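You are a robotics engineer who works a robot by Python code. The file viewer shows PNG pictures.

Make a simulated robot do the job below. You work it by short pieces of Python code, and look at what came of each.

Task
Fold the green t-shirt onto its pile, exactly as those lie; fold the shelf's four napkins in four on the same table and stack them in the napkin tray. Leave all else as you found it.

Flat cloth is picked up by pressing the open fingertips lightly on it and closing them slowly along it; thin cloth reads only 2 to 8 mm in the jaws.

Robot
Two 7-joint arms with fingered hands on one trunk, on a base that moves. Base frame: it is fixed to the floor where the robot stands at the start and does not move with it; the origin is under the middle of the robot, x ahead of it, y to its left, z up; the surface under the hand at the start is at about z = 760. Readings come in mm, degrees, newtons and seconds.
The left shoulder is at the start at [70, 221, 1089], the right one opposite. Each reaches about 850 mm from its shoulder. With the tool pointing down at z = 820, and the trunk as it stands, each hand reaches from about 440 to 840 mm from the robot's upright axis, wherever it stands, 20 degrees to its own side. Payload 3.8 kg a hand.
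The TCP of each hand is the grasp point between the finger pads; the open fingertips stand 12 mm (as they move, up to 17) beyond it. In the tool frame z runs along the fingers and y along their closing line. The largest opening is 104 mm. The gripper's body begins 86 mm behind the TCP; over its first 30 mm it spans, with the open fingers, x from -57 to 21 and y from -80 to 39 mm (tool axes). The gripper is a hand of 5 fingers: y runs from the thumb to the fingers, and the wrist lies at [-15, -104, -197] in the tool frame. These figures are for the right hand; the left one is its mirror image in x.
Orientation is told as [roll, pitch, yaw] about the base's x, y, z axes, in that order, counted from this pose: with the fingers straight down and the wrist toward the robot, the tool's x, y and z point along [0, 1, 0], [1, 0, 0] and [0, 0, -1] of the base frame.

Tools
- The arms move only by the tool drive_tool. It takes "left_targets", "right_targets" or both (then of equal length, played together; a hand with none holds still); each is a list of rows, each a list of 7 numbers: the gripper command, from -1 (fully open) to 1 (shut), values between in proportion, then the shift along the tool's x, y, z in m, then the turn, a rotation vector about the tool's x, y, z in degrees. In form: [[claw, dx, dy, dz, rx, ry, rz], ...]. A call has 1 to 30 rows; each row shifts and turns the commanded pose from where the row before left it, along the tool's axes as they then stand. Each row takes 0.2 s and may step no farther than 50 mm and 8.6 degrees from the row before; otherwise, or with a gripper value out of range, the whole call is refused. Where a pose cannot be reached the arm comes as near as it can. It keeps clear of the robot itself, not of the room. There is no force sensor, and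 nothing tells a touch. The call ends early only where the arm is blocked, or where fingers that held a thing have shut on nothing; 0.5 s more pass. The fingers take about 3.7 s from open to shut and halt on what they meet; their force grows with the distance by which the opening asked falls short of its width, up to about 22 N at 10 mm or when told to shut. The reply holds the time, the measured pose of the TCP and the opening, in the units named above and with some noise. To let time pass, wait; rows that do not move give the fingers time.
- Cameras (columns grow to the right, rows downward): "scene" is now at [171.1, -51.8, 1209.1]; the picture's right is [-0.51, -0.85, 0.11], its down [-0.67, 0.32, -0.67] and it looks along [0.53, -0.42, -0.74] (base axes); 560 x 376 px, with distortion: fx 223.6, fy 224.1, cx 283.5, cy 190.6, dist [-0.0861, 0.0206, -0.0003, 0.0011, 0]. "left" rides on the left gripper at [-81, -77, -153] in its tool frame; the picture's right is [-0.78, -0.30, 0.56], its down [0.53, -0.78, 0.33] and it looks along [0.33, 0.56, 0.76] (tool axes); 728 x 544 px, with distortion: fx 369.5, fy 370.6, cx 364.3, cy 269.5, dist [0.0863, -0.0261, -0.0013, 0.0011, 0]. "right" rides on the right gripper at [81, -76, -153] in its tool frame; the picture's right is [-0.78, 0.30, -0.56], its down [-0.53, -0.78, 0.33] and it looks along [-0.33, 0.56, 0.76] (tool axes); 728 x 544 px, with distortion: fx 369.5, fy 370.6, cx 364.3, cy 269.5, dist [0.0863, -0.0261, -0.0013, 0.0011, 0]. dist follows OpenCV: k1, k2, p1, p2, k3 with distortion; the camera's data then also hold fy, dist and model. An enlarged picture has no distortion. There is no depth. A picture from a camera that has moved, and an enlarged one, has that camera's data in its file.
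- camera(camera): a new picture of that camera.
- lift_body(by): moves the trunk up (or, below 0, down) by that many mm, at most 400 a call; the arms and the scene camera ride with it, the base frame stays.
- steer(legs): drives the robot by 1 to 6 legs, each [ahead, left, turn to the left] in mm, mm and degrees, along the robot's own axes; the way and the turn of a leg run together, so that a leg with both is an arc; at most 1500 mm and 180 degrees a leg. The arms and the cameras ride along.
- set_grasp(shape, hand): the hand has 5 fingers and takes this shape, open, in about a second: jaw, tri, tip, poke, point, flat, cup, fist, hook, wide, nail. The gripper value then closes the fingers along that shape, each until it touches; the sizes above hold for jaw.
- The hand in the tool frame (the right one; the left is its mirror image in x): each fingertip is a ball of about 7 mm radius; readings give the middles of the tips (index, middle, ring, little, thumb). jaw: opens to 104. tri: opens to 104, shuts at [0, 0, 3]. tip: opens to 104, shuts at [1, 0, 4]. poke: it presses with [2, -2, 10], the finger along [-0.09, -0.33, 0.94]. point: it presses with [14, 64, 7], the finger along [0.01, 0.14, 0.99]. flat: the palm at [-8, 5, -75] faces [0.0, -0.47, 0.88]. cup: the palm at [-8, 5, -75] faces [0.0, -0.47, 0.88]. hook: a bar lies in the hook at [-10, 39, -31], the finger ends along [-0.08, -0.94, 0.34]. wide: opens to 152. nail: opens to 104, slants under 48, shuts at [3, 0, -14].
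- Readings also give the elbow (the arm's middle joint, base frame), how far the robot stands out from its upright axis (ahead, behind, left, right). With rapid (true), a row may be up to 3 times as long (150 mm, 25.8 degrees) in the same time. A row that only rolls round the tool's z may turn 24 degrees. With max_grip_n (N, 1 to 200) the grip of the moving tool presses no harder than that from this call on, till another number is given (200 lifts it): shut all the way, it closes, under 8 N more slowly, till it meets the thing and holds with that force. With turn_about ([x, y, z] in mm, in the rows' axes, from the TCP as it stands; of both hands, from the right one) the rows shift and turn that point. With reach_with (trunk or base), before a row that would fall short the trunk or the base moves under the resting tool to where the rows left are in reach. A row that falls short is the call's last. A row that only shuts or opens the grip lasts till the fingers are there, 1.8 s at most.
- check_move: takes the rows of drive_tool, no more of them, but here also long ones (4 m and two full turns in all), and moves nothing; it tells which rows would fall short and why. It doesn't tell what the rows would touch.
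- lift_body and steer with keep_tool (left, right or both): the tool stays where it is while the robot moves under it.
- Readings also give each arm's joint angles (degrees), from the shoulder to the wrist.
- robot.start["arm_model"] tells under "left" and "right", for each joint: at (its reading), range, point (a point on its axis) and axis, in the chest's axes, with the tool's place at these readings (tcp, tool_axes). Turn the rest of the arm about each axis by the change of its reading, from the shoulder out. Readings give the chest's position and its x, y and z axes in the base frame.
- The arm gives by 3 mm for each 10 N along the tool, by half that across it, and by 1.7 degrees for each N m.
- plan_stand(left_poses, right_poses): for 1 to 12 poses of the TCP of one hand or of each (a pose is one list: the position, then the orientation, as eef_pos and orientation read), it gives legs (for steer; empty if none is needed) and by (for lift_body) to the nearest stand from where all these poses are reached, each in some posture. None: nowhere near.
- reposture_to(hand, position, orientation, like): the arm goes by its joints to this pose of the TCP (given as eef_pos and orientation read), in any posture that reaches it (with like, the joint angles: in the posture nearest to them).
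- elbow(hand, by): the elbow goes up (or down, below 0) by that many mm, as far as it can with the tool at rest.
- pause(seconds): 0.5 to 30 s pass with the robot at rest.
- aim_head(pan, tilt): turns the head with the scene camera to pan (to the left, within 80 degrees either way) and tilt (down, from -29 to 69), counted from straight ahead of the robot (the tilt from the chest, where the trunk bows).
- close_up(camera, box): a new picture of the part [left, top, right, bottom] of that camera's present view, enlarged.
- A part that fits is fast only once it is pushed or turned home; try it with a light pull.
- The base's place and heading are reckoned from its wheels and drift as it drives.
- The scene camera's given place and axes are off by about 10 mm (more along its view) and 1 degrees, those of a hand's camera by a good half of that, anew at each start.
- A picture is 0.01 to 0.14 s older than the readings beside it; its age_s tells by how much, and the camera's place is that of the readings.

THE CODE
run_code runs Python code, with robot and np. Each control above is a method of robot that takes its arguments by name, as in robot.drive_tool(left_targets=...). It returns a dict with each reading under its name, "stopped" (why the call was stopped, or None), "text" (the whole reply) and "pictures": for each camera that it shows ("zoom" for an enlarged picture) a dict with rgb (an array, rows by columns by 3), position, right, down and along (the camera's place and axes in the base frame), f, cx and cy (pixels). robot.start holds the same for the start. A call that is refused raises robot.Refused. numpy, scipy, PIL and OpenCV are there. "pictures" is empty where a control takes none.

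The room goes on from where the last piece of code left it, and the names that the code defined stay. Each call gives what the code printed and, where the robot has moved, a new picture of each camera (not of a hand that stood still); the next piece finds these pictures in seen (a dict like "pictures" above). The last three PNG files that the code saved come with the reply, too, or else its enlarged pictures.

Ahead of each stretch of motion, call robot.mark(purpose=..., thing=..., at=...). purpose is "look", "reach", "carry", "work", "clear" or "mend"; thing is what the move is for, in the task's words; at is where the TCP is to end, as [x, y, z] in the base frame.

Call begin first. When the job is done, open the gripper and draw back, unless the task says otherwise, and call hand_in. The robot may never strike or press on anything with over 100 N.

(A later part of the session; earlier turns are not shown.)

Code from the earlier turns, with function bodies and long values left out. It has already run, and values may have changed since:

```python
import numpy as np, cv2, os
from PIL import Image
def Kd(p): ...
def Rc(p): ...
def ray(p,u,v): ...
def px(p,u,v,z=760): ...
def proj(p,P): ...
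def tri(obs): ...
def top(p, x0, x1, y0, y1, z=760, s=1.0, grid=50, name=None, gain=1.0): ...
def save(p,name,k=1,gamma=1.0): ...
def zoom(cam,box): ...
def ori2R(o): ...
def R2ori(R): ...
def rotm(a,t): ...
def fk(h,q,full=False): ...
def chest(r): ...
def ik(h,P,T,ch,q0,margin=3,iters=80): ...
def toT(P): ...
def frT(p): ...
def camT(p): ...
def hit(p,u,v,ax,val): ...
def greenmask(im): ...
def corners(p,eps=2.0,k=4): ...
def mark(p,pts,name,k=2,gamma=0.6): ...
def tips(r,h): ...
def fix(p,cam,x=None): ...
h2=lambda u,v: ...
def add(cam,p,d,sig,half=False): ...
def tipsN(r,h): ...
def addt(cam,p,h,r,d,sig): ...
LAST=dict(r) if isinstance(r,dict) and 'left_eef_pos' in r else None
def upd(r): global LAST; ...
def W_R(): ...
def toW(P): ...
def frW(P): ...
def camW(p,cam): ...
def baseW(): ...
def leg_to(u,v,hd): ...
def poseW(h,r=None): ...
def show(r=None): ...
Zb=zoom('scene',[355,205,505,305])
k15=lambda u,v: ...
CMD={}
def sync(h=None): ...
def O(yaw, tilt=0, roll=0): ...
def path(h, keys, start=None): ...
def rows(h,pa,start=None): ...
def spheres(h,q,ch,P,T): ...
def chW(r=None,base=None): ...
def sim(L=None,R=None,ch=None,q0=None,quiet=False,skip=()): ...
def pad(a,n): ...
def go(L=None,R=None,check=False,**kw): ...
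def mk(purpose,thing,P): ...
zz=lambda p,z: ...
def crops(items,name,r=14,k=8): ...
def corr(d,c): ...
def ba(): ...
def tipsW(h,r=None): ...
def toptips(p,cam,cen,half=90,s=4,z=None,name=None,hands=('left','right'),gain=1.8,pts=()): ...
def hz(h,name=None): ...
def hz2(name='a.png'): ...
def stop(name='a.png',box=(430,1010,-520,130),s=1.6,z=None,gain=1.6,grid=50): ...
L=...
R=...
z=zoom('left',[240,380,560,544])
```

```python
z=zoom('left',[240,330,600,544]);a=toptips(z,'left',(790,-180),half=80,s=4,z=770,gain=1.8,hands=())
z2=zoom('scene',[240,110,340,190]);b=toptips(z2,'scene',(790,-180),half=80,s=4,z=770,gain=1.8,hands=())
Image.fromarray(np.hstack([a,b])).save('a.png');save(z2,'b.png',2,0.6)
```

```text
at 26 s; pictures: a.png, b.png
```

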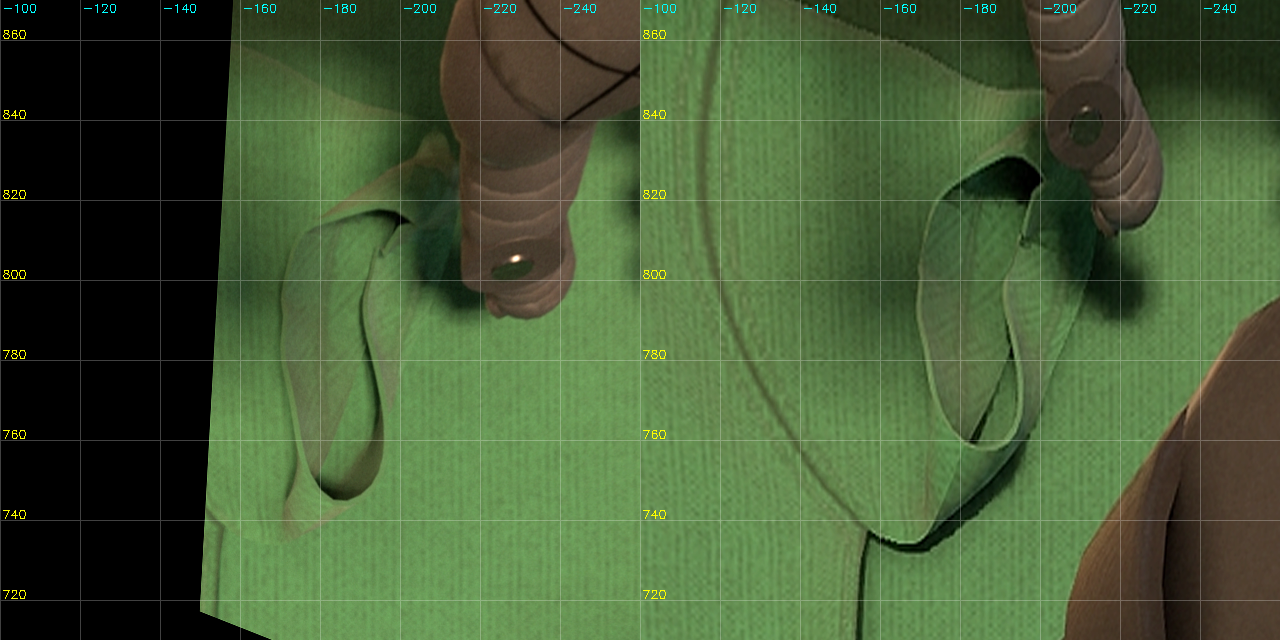

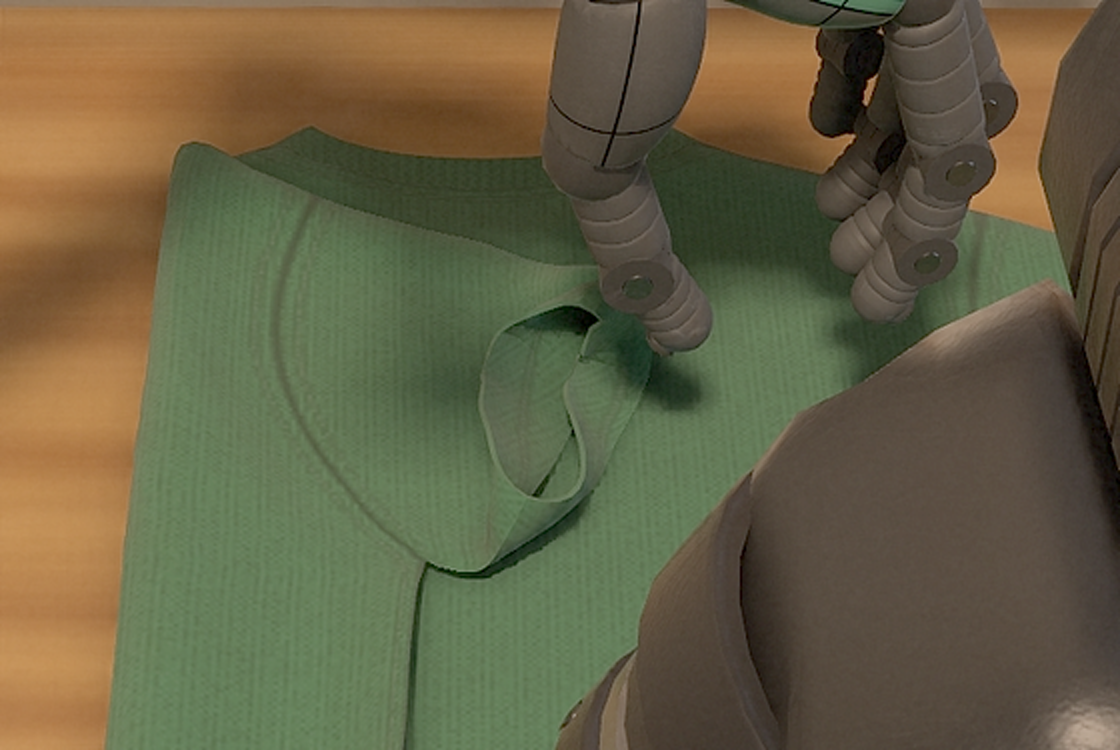

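```python
L=path('left',[(5,[783,-165,812],O(-92,2),4),(2,[785,-147,790],O(-95,1),4),(3,[785,-146,771],None,4)])
R=path('right',[(5,[503,-125,803],O(90,-3),4),(2,[504,-116,788],O(90,-2),4),(3,[504,-116,773.5],None,4)])
sim(L,R)
mk('mend','green t-shirt',[785,-146,771])
go(L,R);hz2('b.png');print(LAST['left_fingertips'],LAST['right_fingertips'])
```

```text
ik {'left': (np.float64(0.3), 5), 'right': (np.float64(0.2), 0)} near {} {'left': [86, 20, -60, 62, 95, -80, -61], 'right': [88, 35, -81, 129, 75, -63, 1]}
left at [ 784.4 -145.7  772.6] off [-0.6  0.3  1.6] 0.5 w 4.2
right at [ 504.  -116.5  776.3] off [ 0.  -0.5  2.8] 0.4 w 4.4
[[-6.6, 8.9, 3.9], [10.9, 9.5, 4.2], [26.4, 9.5, -0.3], [43.1, 10.5, -11.7], [0.5, -9.2, 3.0]] [[5.7, 9.1, 4.3], [-11.9, 7.8, 3.3], [-27.0, 10.2, 0.1], [-42.8, 12.0, -12.4], [-0.2, -9.2, 2.6]]
at 29 s; pictures: scene, right, left, b.png
```

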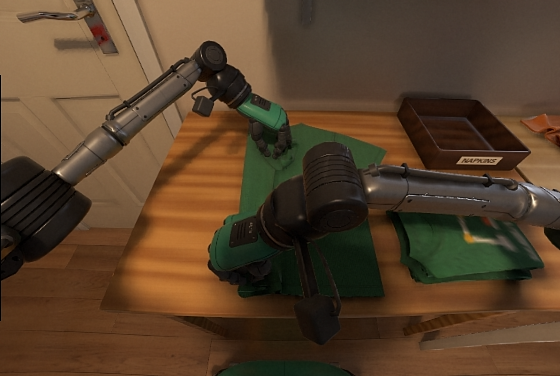

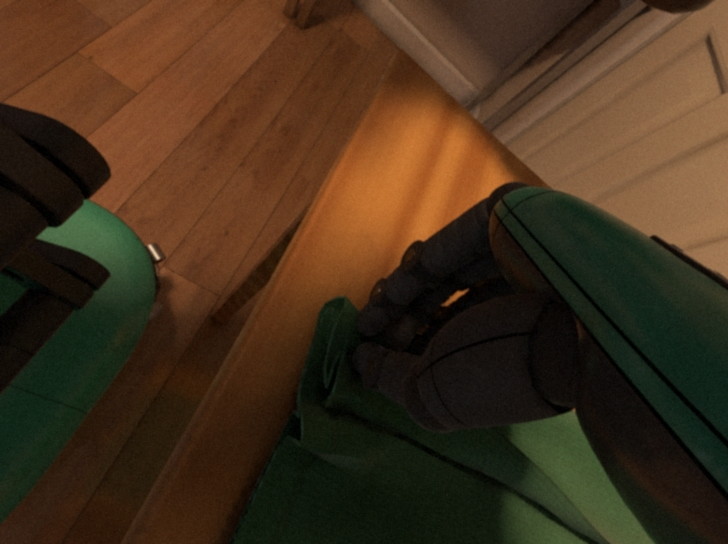

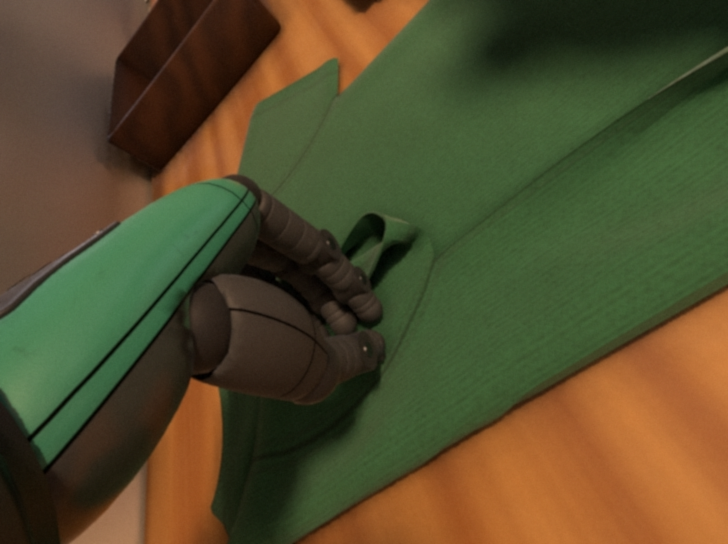

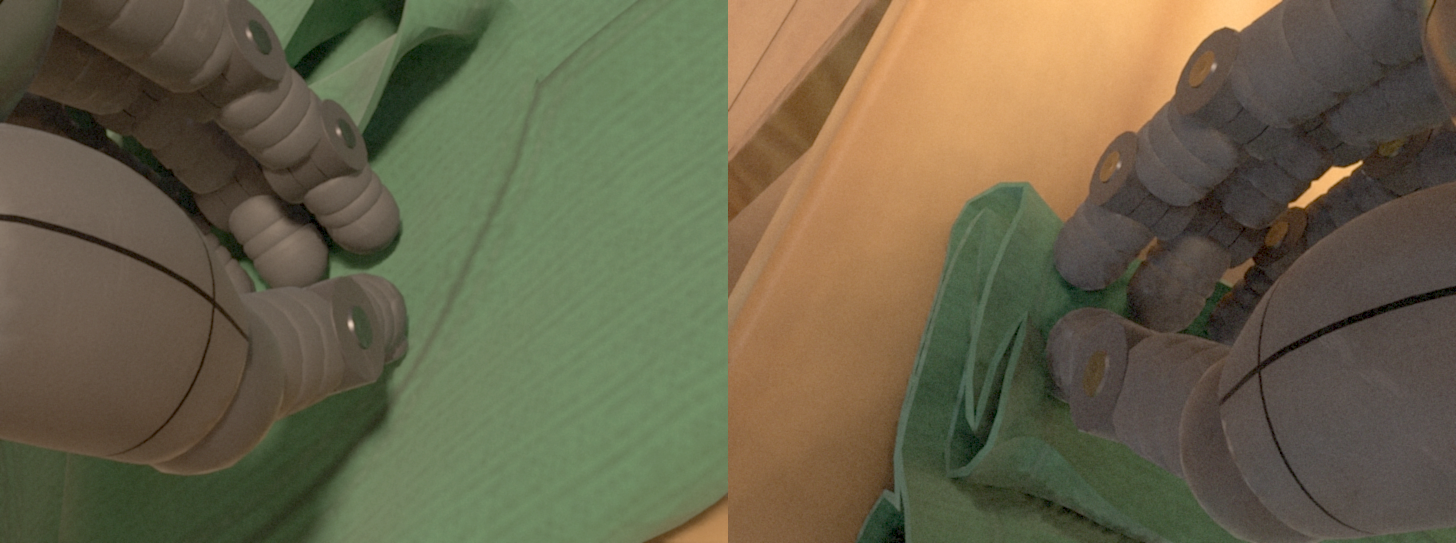

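```python
dL=O(-95)[:,1]
L=path('left',[(5,None,None,None)]);L+=path('left',[(14,np.array([785,-146,771.5])+dL*37,None,78)],start=L[-1])+[]
R=path('right',[(5,[506,-89,774],None,None)]);R+=path('right',[(12,[506,-119,774],None,64)],start=R[-1])
n=21;L=pad(L,n);R=pad(R,n)
L+=path('left',[(3,L[-1][0]+[-5,0,45],None,None)],start=L[-1]);R+=path('right',[(3,R[-1][0]+[0,0,45],None,None)],start=R[-1])
sim(L,R)
go(L,R);hz2('b.png');stop('a.png')
```

```text
ik {'left': (np.float64(0.2), 23), 'right': (np.float64(0.1), 0)} near {('left', 'shelf'): (31, 23, 'wrist'), ('left', 'sideL'): (31, 23, 'wrist')} {'left': [90, 17, -60, 63, 94, -81, -54], 'right': [92, 35, -76, 129, 82, -67, 2]}
left at [ 775.6 -181.4  817.1] off [-1.1  1.5  0.6] 0.5 w 77.6
right at [ 506.4 -120.2  819.2] off [ 0.4 -1.2  0.2] 0.4 w 65.0
at 34 s; pictures: scene, right, left, b.png, a.png
```

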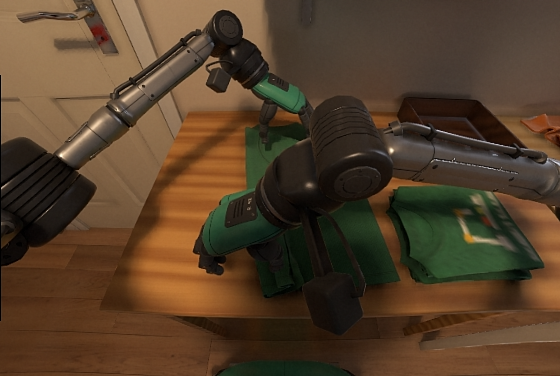

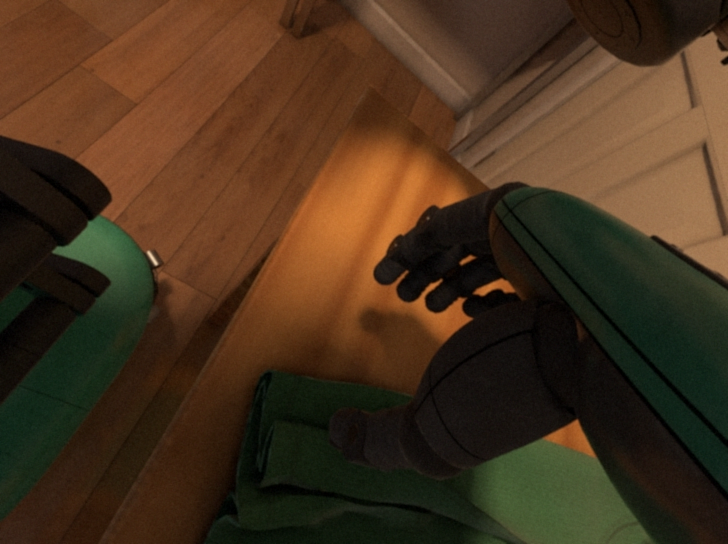

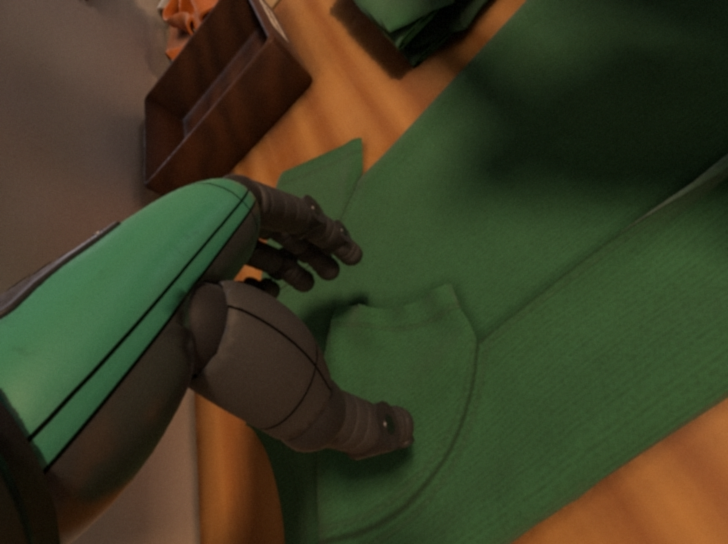

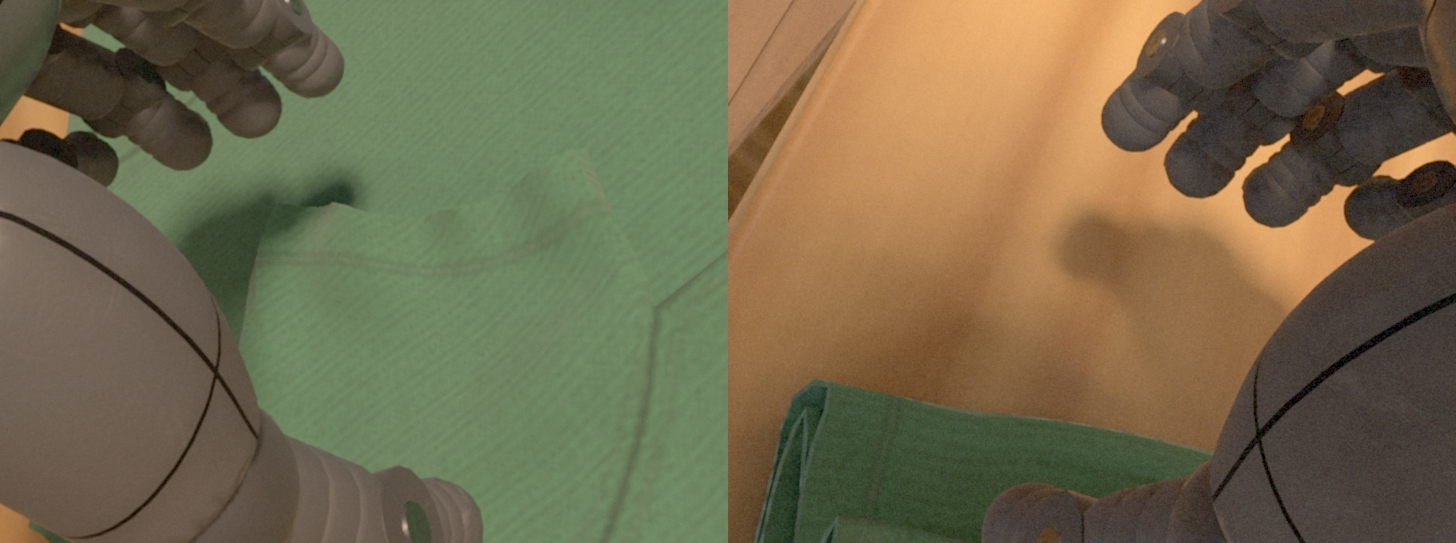

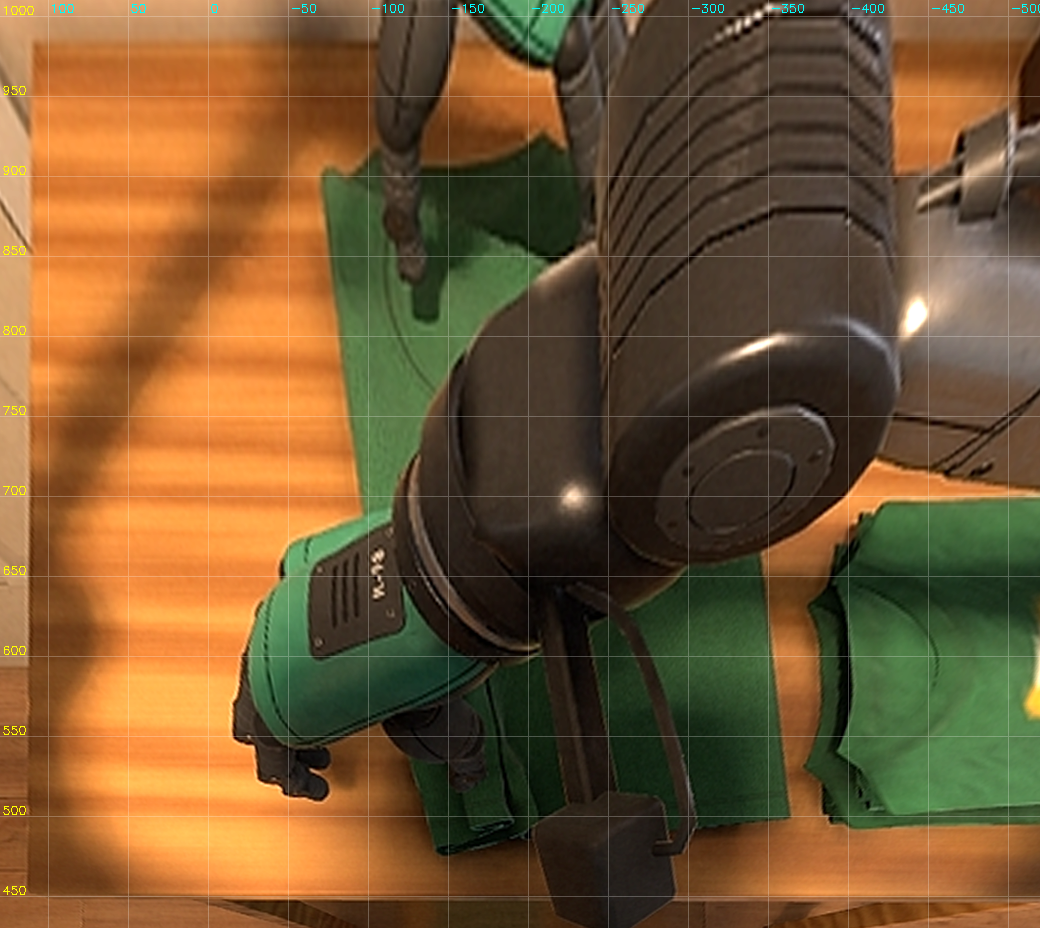

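```python
z=zoom('right',[180,340,440,544]);toptips(z,'right',(530,-180),half=90,s=5,z=765,name='c.png',gain=3,hands=())
R=path('right',[(6,[580,-270,860],O(72),50),(7,[700,-380,850],O(50,5),32)])
L=path('left',[(3,[750,-160,825],None,60),(6,[620,-120,835],O(-90,2),30),(6,[510,-150,812],O(-88,4),8)])
sim(L,R)
go(L,R);show();print('elbows',toW(LAST['left_elbow']).round(),toW(LAST['right_elbow']).round());stop('a.png')
z=zoom('left',[230,200,530,480]);toptips(z,'left',(530,-180),half=90,s=5,z=765,name='b.png',gain=3,hands=('left',))
```

```text
ik {'left': (np.float64(0.1), 0), 'right': (np.float64(0.0), 14)} near {('left', 'shelf'): (32, 0, 'wrist'), ('left', 'sideL'): (32, 0, 'wrist')} {'left': [71, 55, -57, 139, 86, -66, -12], 'right': [87, 73, -64, 114, 95, -57, -12]}
left at [ 509.1 -147.4  811.6] off [-0.9  2.6 -0.4] 0.2 w 11.2
right at [ 698.7 -381.9  849.1] off [-1.3 -1.9 -0.9] 0.2 w 32.4
left [ 509.1 -147.4  811.6] [  0.1  -4.  -88.2] w 11.2 q [71, 55, -57, 139, 86, -65, -13]
right [ 698.7 -381.9  849.1] [ 0.1 -5.1 49.9] w 32.4 q [88, 74, -65, 114, 96, -56, -13]
base [ 160.2 -169.4   -0.3] chest [ 218. -174. 1030.] pitch 17.6 travel [-113.0, 343.0] t 37.4
elbows [417. 273. 920.] [ 361. -668.  993.]
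at 37 s; pictures: scene, right, left, c.png, a.png, b.png
```

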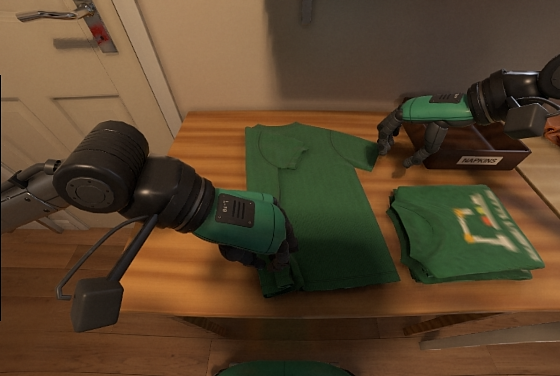

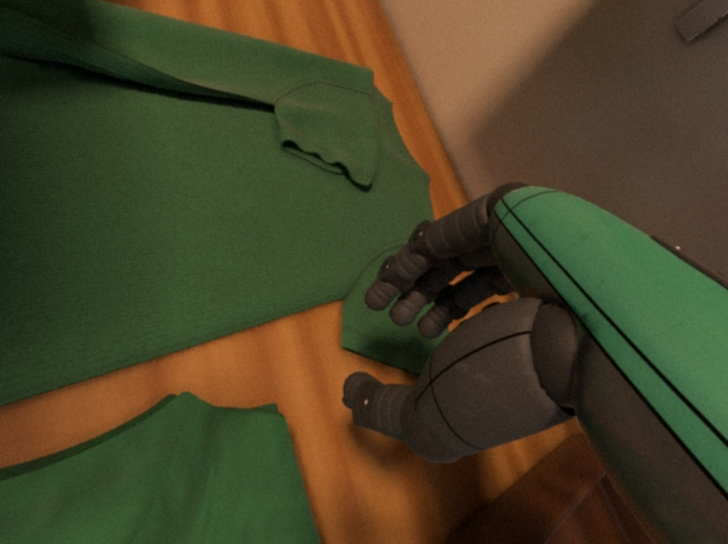

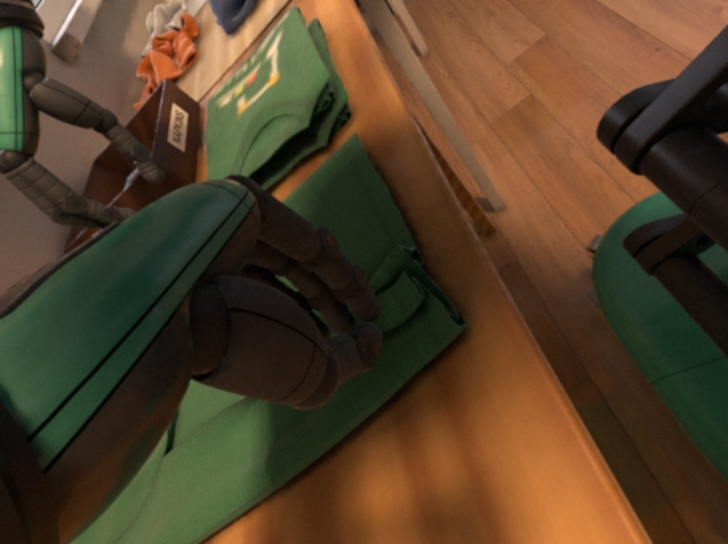

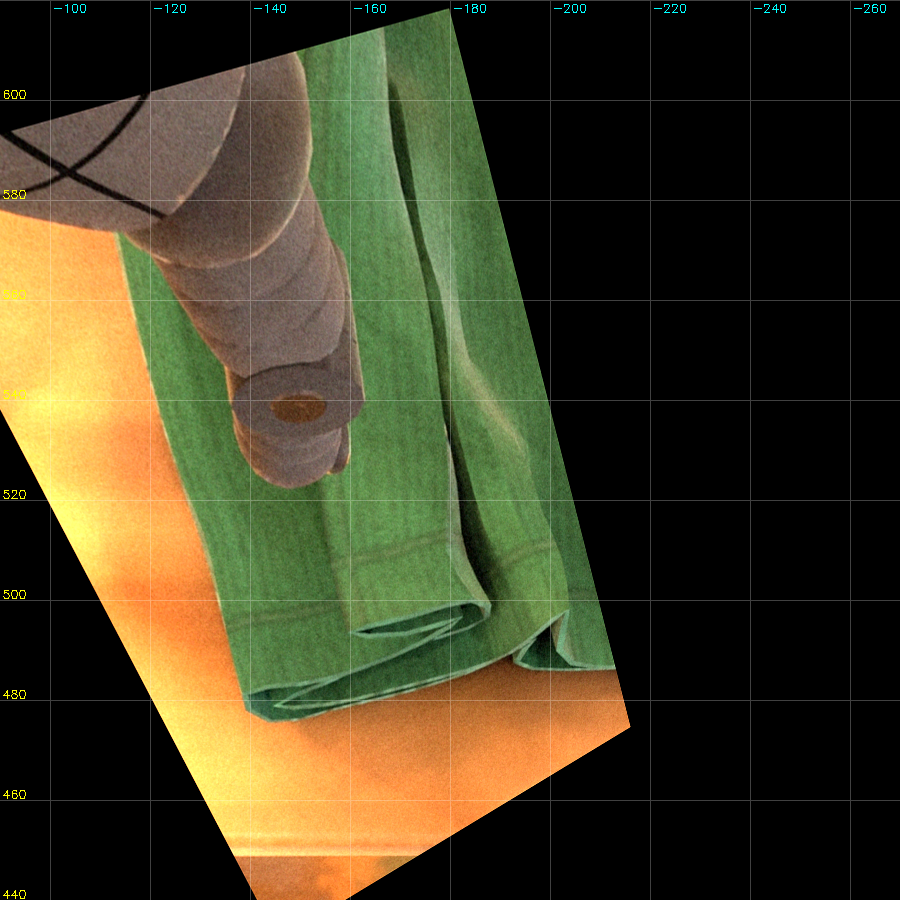

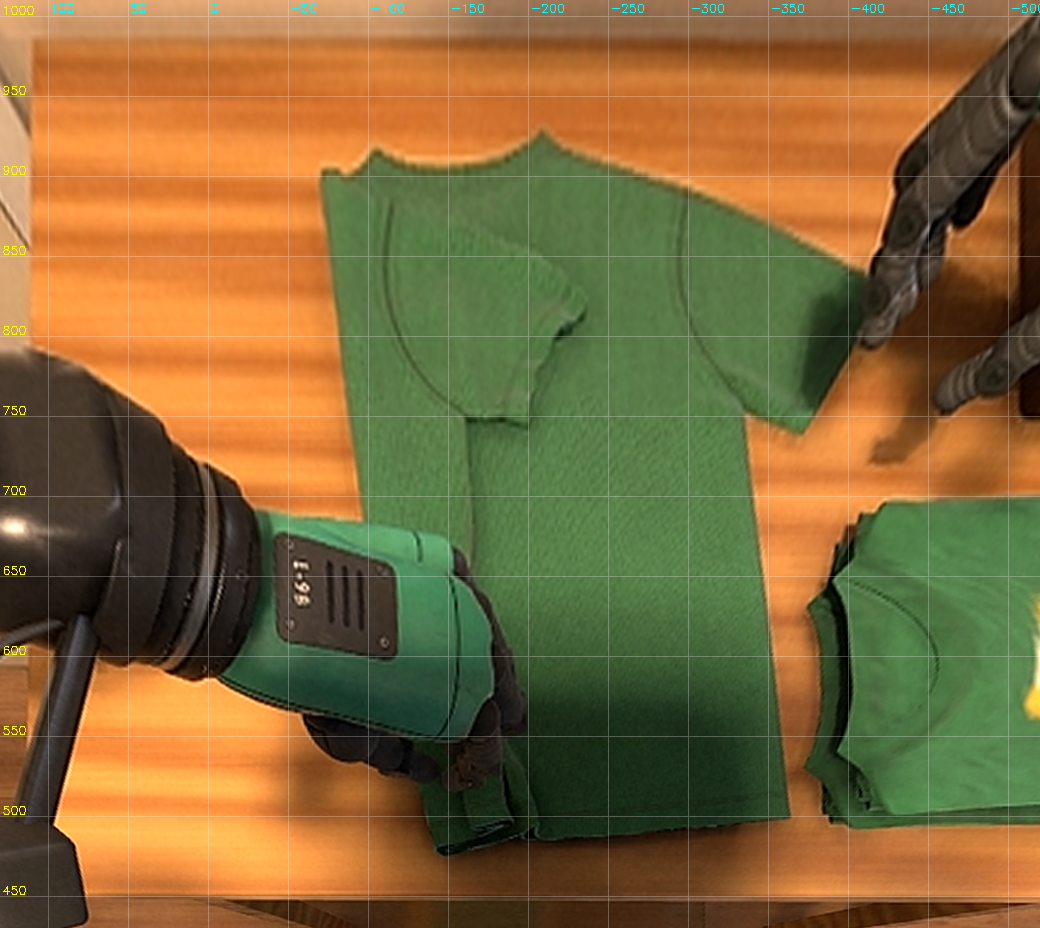

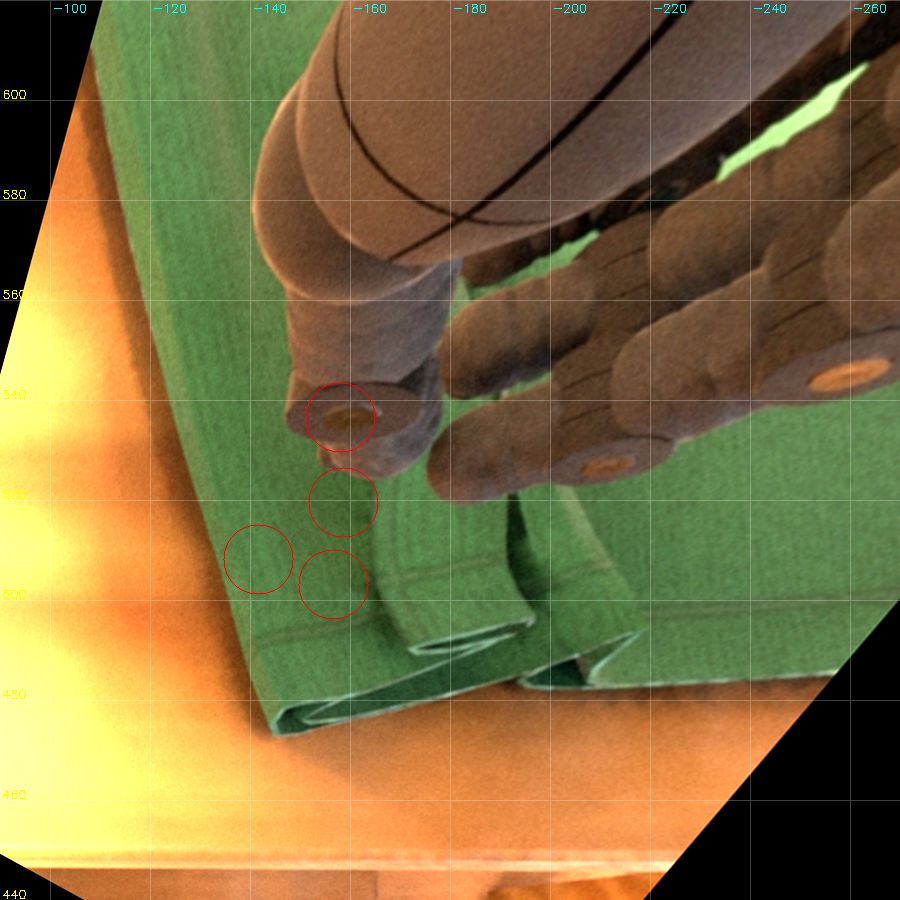

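```python
def at_thumb(Pth,yaw,w,dz):
    d=w+15;T=O(yaw,np.degrees(np.arcsin(np.clip((dz+0.6)/d,-1,1))));return [np.array(Pth,float)-T@np.array([0,-d/2,3.3]),T,w]
sync('left');CMD['left'][2]=8
a=at_thumb([511,-146,766.5],-85,4,3)
L=path('left',[(3,a[0]+[0,0,16],a[1],4),(3,a[0],None,None)])
go(L);print(tipsW('left').round(1));hz('left','a.png')
```

```text
left at [ 512.  -154.2  774.3] off [0.2 0.5 2.8] 0.4 w 5.2
[[ 507.  -164.7  771.9]
 [ 523.9 -162.5  771.8]
 [ 539.9 -161.2  776.1]
 [ 555.5 -159.7  788.6]
 [ 511.7 -145.8  771.4]]
at 39 s; pictures: scene, left, a.png
```

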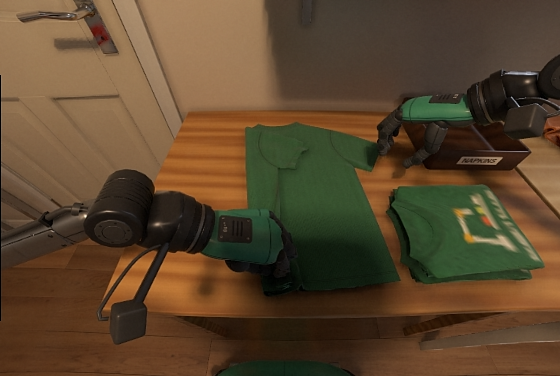

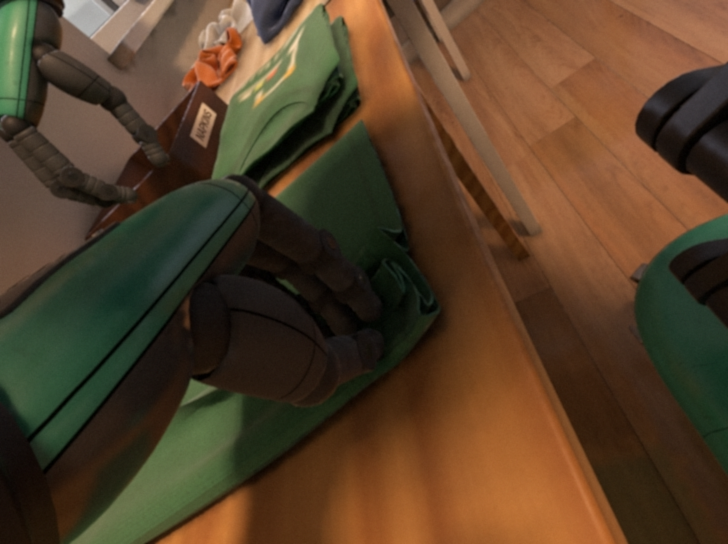

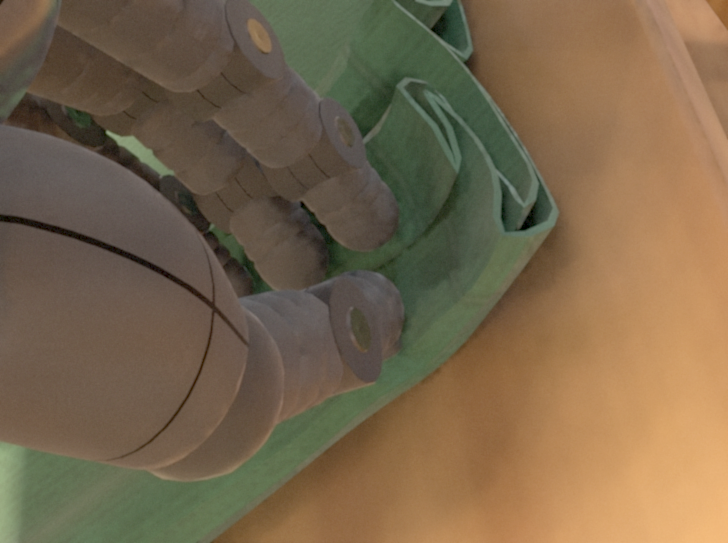

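```python
a=at_thumb([508,-86,766.8],-88,4,3.5)
go(path('left',[(8,a[0],a[1],4)]));print(tipsW('left').round(1));hz('left','b.png');stop('a.png')
```

```text
left at [508.4 -95.6 774.6] off [ 0.1 -1.   2.5] 0.2 w 7.2
[[ 503.1 -106.1  773.8]
 [ 519.9 -104.5  772.3]
 [ 535.9 -103.8  776.6]
 [ 551.6 -102.8  789.1]
 [ 508.3  -86.6  769.1]]
at 41 s; pictures: scene, left, b.png, a.png
```

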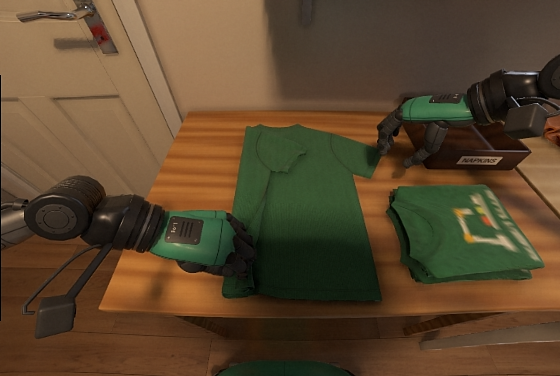

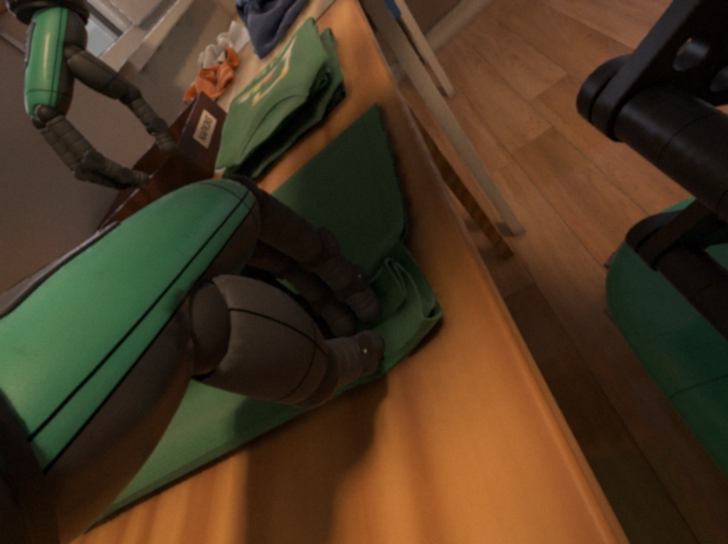

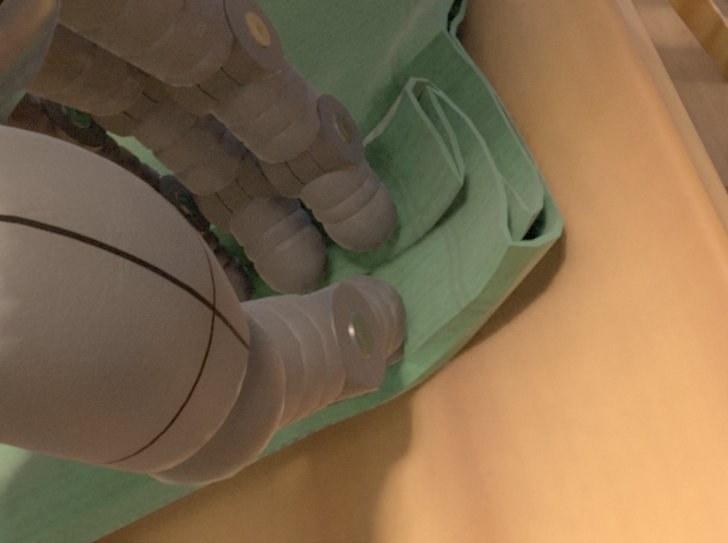

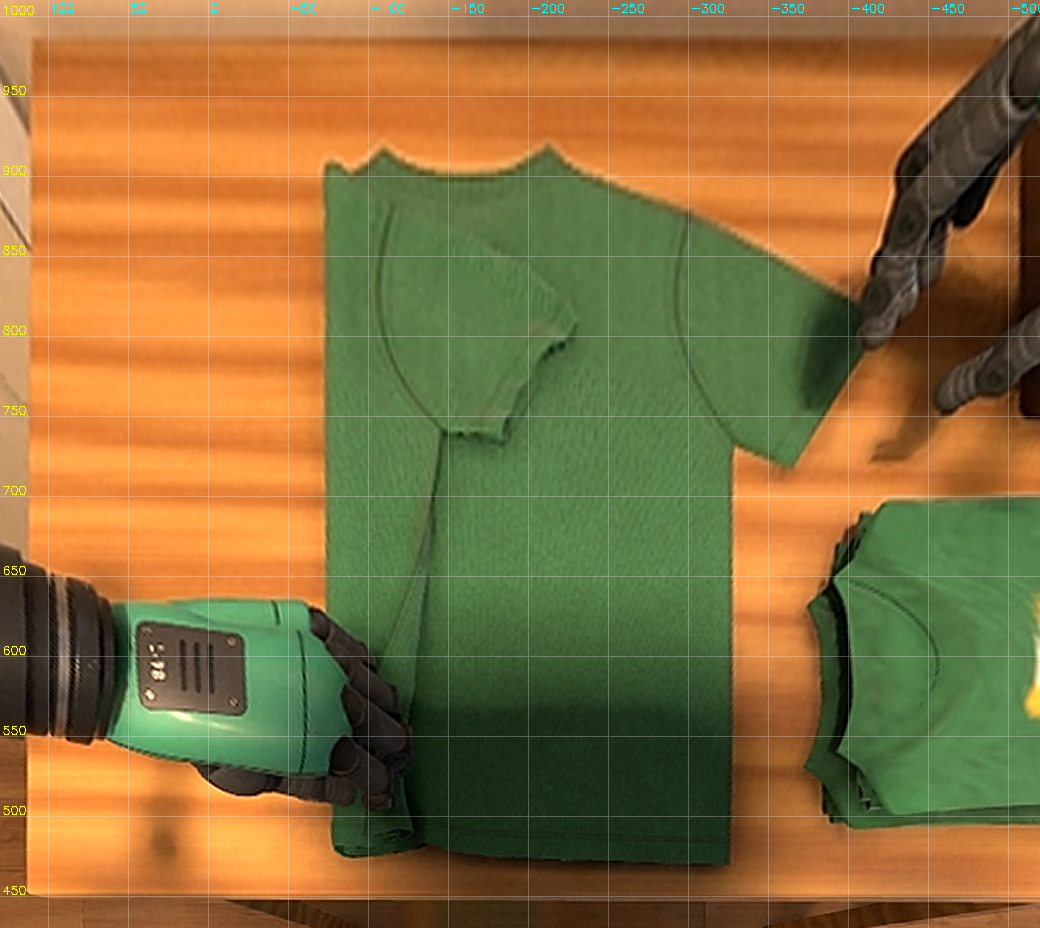

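```python
Pth=[508,-86,766.8]
go([at_thumb(Pth,-88,w,3.5) for w in (9,14,19,24,29)]);print(tipsW('left').round(1));hz('left','b.png')
```

```text
left at [ 509.2 -108.1  774.3] off [ 0.5 -0.5  2.2] 0.5 w 34.8
[[ 505.3 -133.4  772.6]
 [ 520.5 -131.2  772. ]
 [ 536.8 -128.1  776.7]
 [ 553.  -129.1  788.8]
 [ 508.6  -86.1  770.1]]
at 43 s; pictures: scene, left, b.png
```

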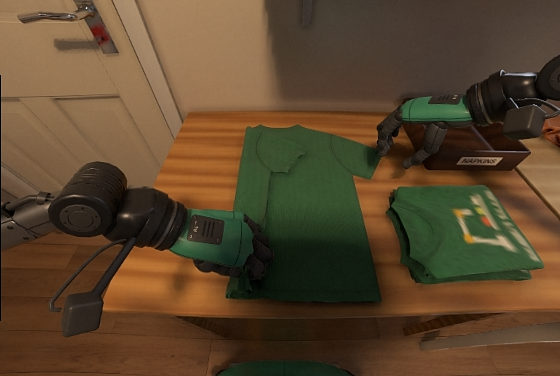

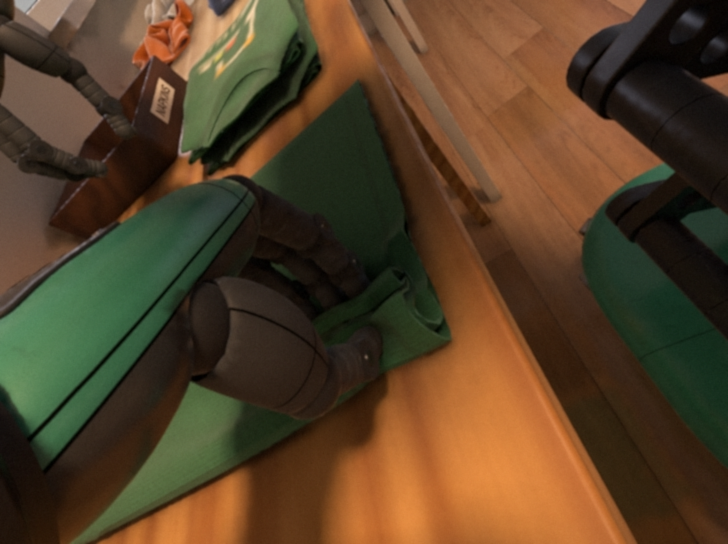

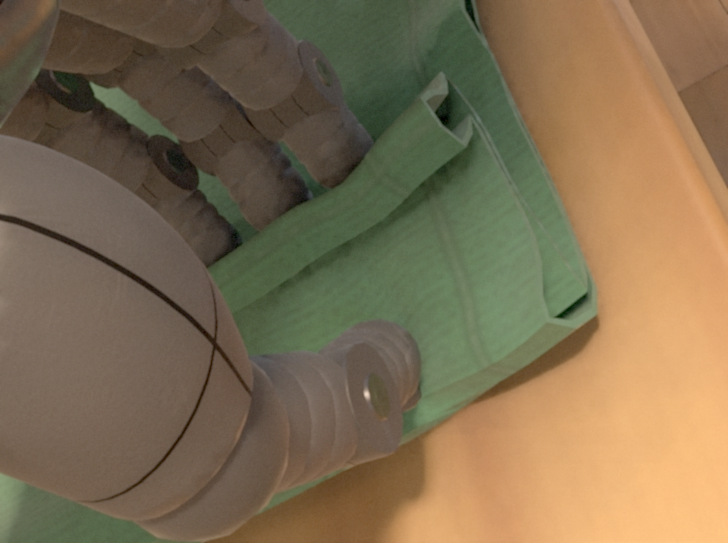

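```python
a=at_thumb([508,-93,766.5],-88,4,3.5)
L=path('left',[(2,CMD['left'][0]+[0,0,20],None,29),(5,a[0]+[0,0,20],a[1],4),(3,a[0],None,None)])
Pth=[507,-81,766.3];a=at_thumb(Pth,-88,4,3.5)
L+=path('left',[(3,a[0],None,None)],start=L[-1])
L+=[at_thumb(Pth,-88,w,3.5) for w in (9,14,19,24,29,34,39,44,49)]
L+=path('left',[(1,None,None,None),(3,L[-1][0]+[0,-3,40],None,None)],start=L[-1])
go(L);hz('left','b.png');stop('a.png')
```

```text
left at [ 508.3 -115.2  811.2] off [ 0.2  0.5 -0.4] 0.3 w 48.8
at 49 s; pictures: scene, left, b.png, a.png
```

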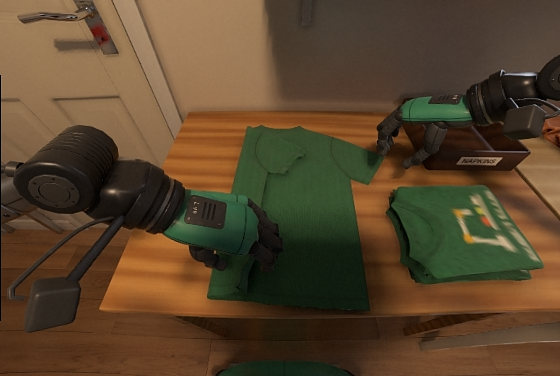

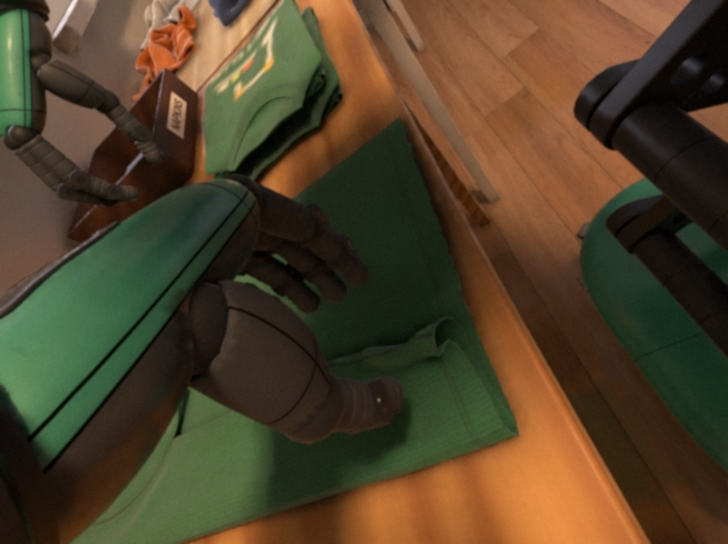

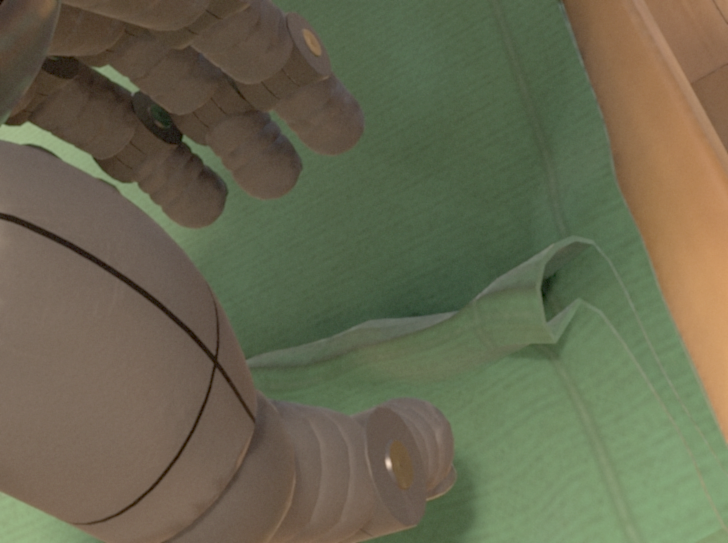

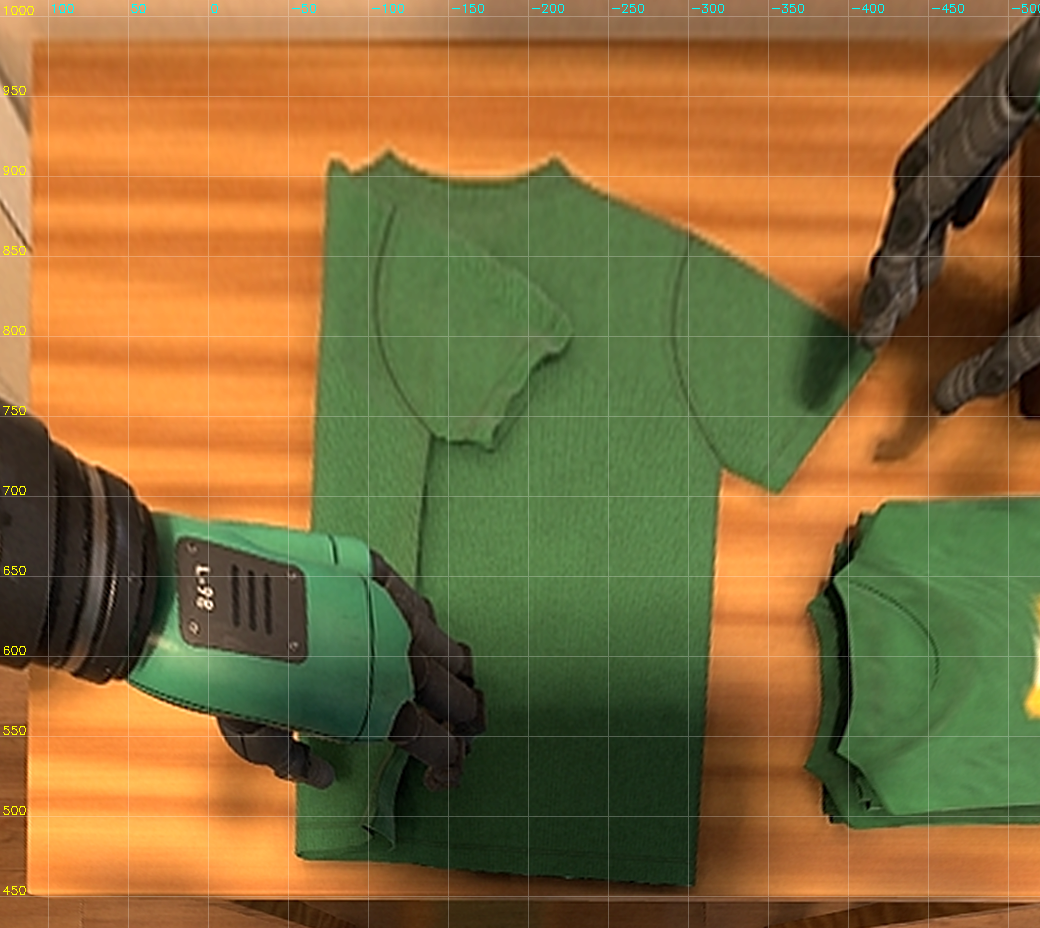

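```python
top(camW(Zb,'scene'),470,710,-630,-350,z=791,s=3.5,name='b.png',gain=1.6,grid=20)
z=zoom('right',[220,40,560,420]);top(camW(z,'right'),660,930,-450,-130,z=762,s=3,name='c.png',gain=1.6,grid=20)
```

```text
at 49 s; pictures: b.png, c.png
```

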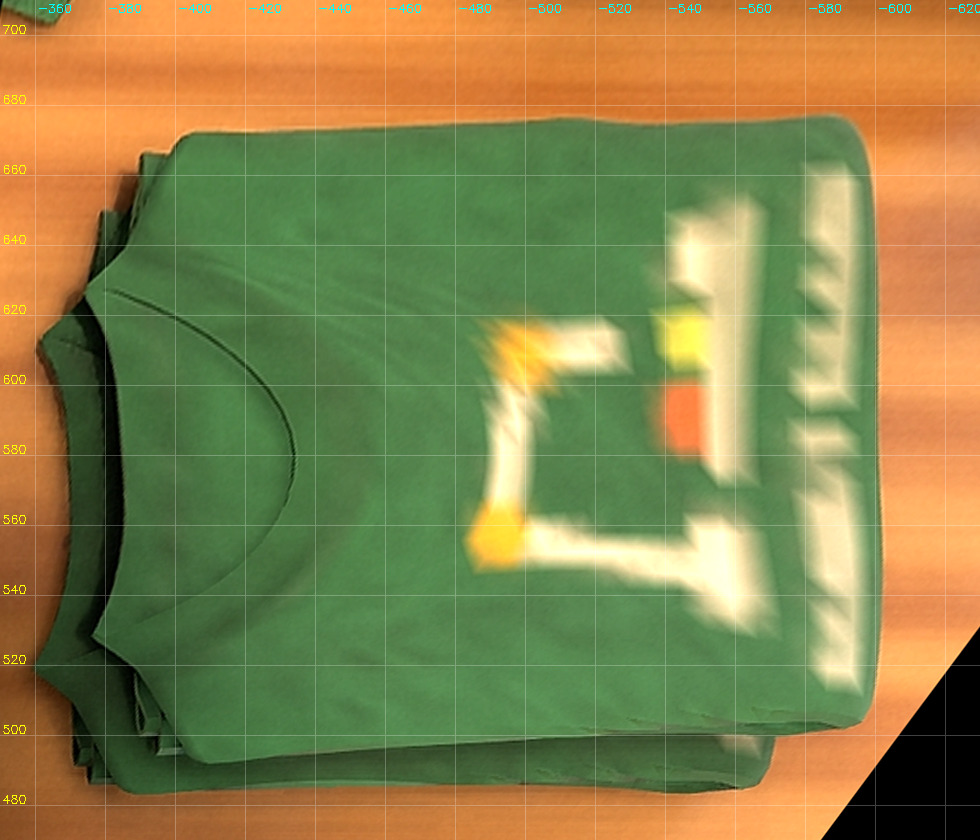

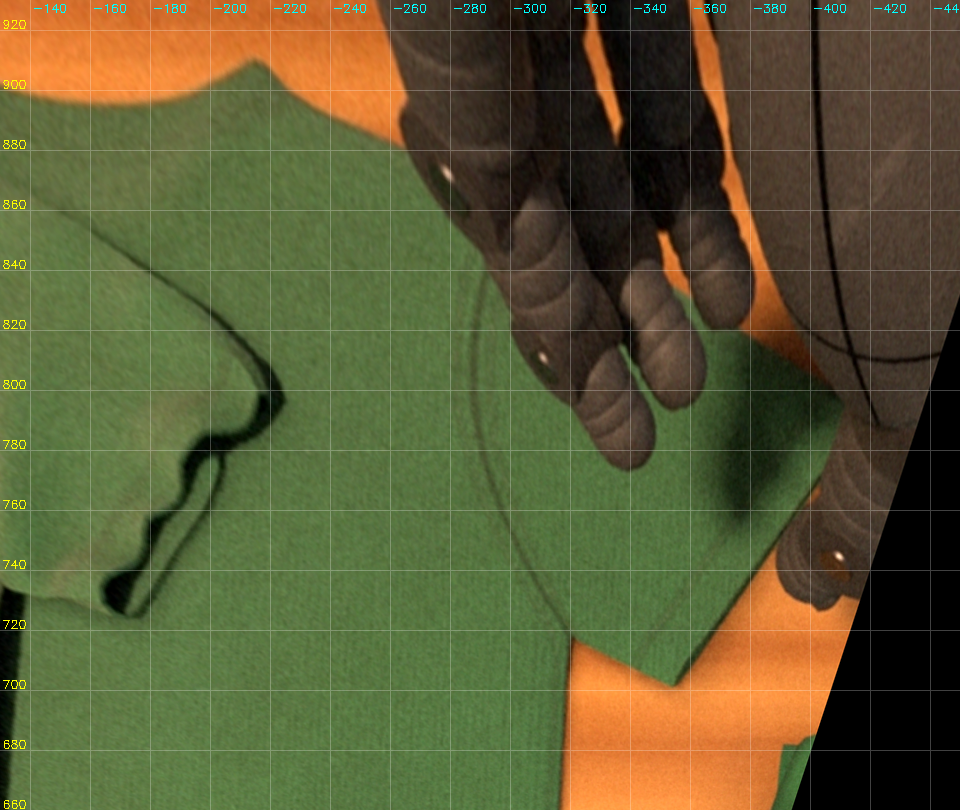

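```python
sync();CMD['right'][2]=32;CMD['left'][2]=49
gR=np.array([771.5,-374.5,0]);gL=np.array([474,-280.5,0]);nR=np.array([-.57,-.82,0])
R=path('right',[(5,zz(gR+[-12,0,0],812),O(54,2),26),(3,zz(gR,786),O(55),26)])
L=path('left',[(5,zz(gL+[8,15,0],808),O(-92),26),(3,zz(gL,788),O(-93),26)])
R2=path('right',[(2,zz(gR,770),None,None),(4,zz(gR-nR*10.5,770),None,0),(3,[780,-350,810],O(55,8),None),(4,[785,-260,862],O(52,22),None),(4,[789,-185,822],O(58,5),None),(4,[792,-144,788],O(65,-15),None)],start=R[-1])
L2=path('left',[(2,zz(gL,770),None,None),(4,zz(gL+[1,19.5,0],770),None,0),(3,[475,-253,790],None,None),(4,[476,-232,803],O(-93,4),None),(4,[477,-208,796],O(-93,8),None),(4,[478,-196,785],O(-93,12),None)],start=L[-1])
sim(L+L2,R+R2)
mk('reach','green t-shirt',zz(gR,772))
go(L,R);print('elbows',toW(LAST['left_elbow']).round(),toW(LAST['right_elbow']).round())
a=toptips(seen['right'],'right',(770,-370));b=toptips(seen['left'],'left',(490,-270),gain=2.5)
Image.fromarray(np.hstack([a,b])).save('a.png')
```

```text
ik {'left': (np.float64(0.3), 8), 'right': (np.float64(0.2), 5)} near {} {'left': [64, 51, -62, 140, 79, -57, -16], 'right': [101, 11, -80, 60, 86, -73, -17]}
left at [ 474.2 -280.8  788.1] off [ 0.2 -0.3  0.1] 0.4 w 27.2
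right at [ 771.  -374.1  785.5] off [-0.5  0.4 -0.5] 0.3 w 25.8
elbows [503. 138. 886.] [ 433. -622.  961.]
at 52 s; pictures: scene, right, left, a.png
```

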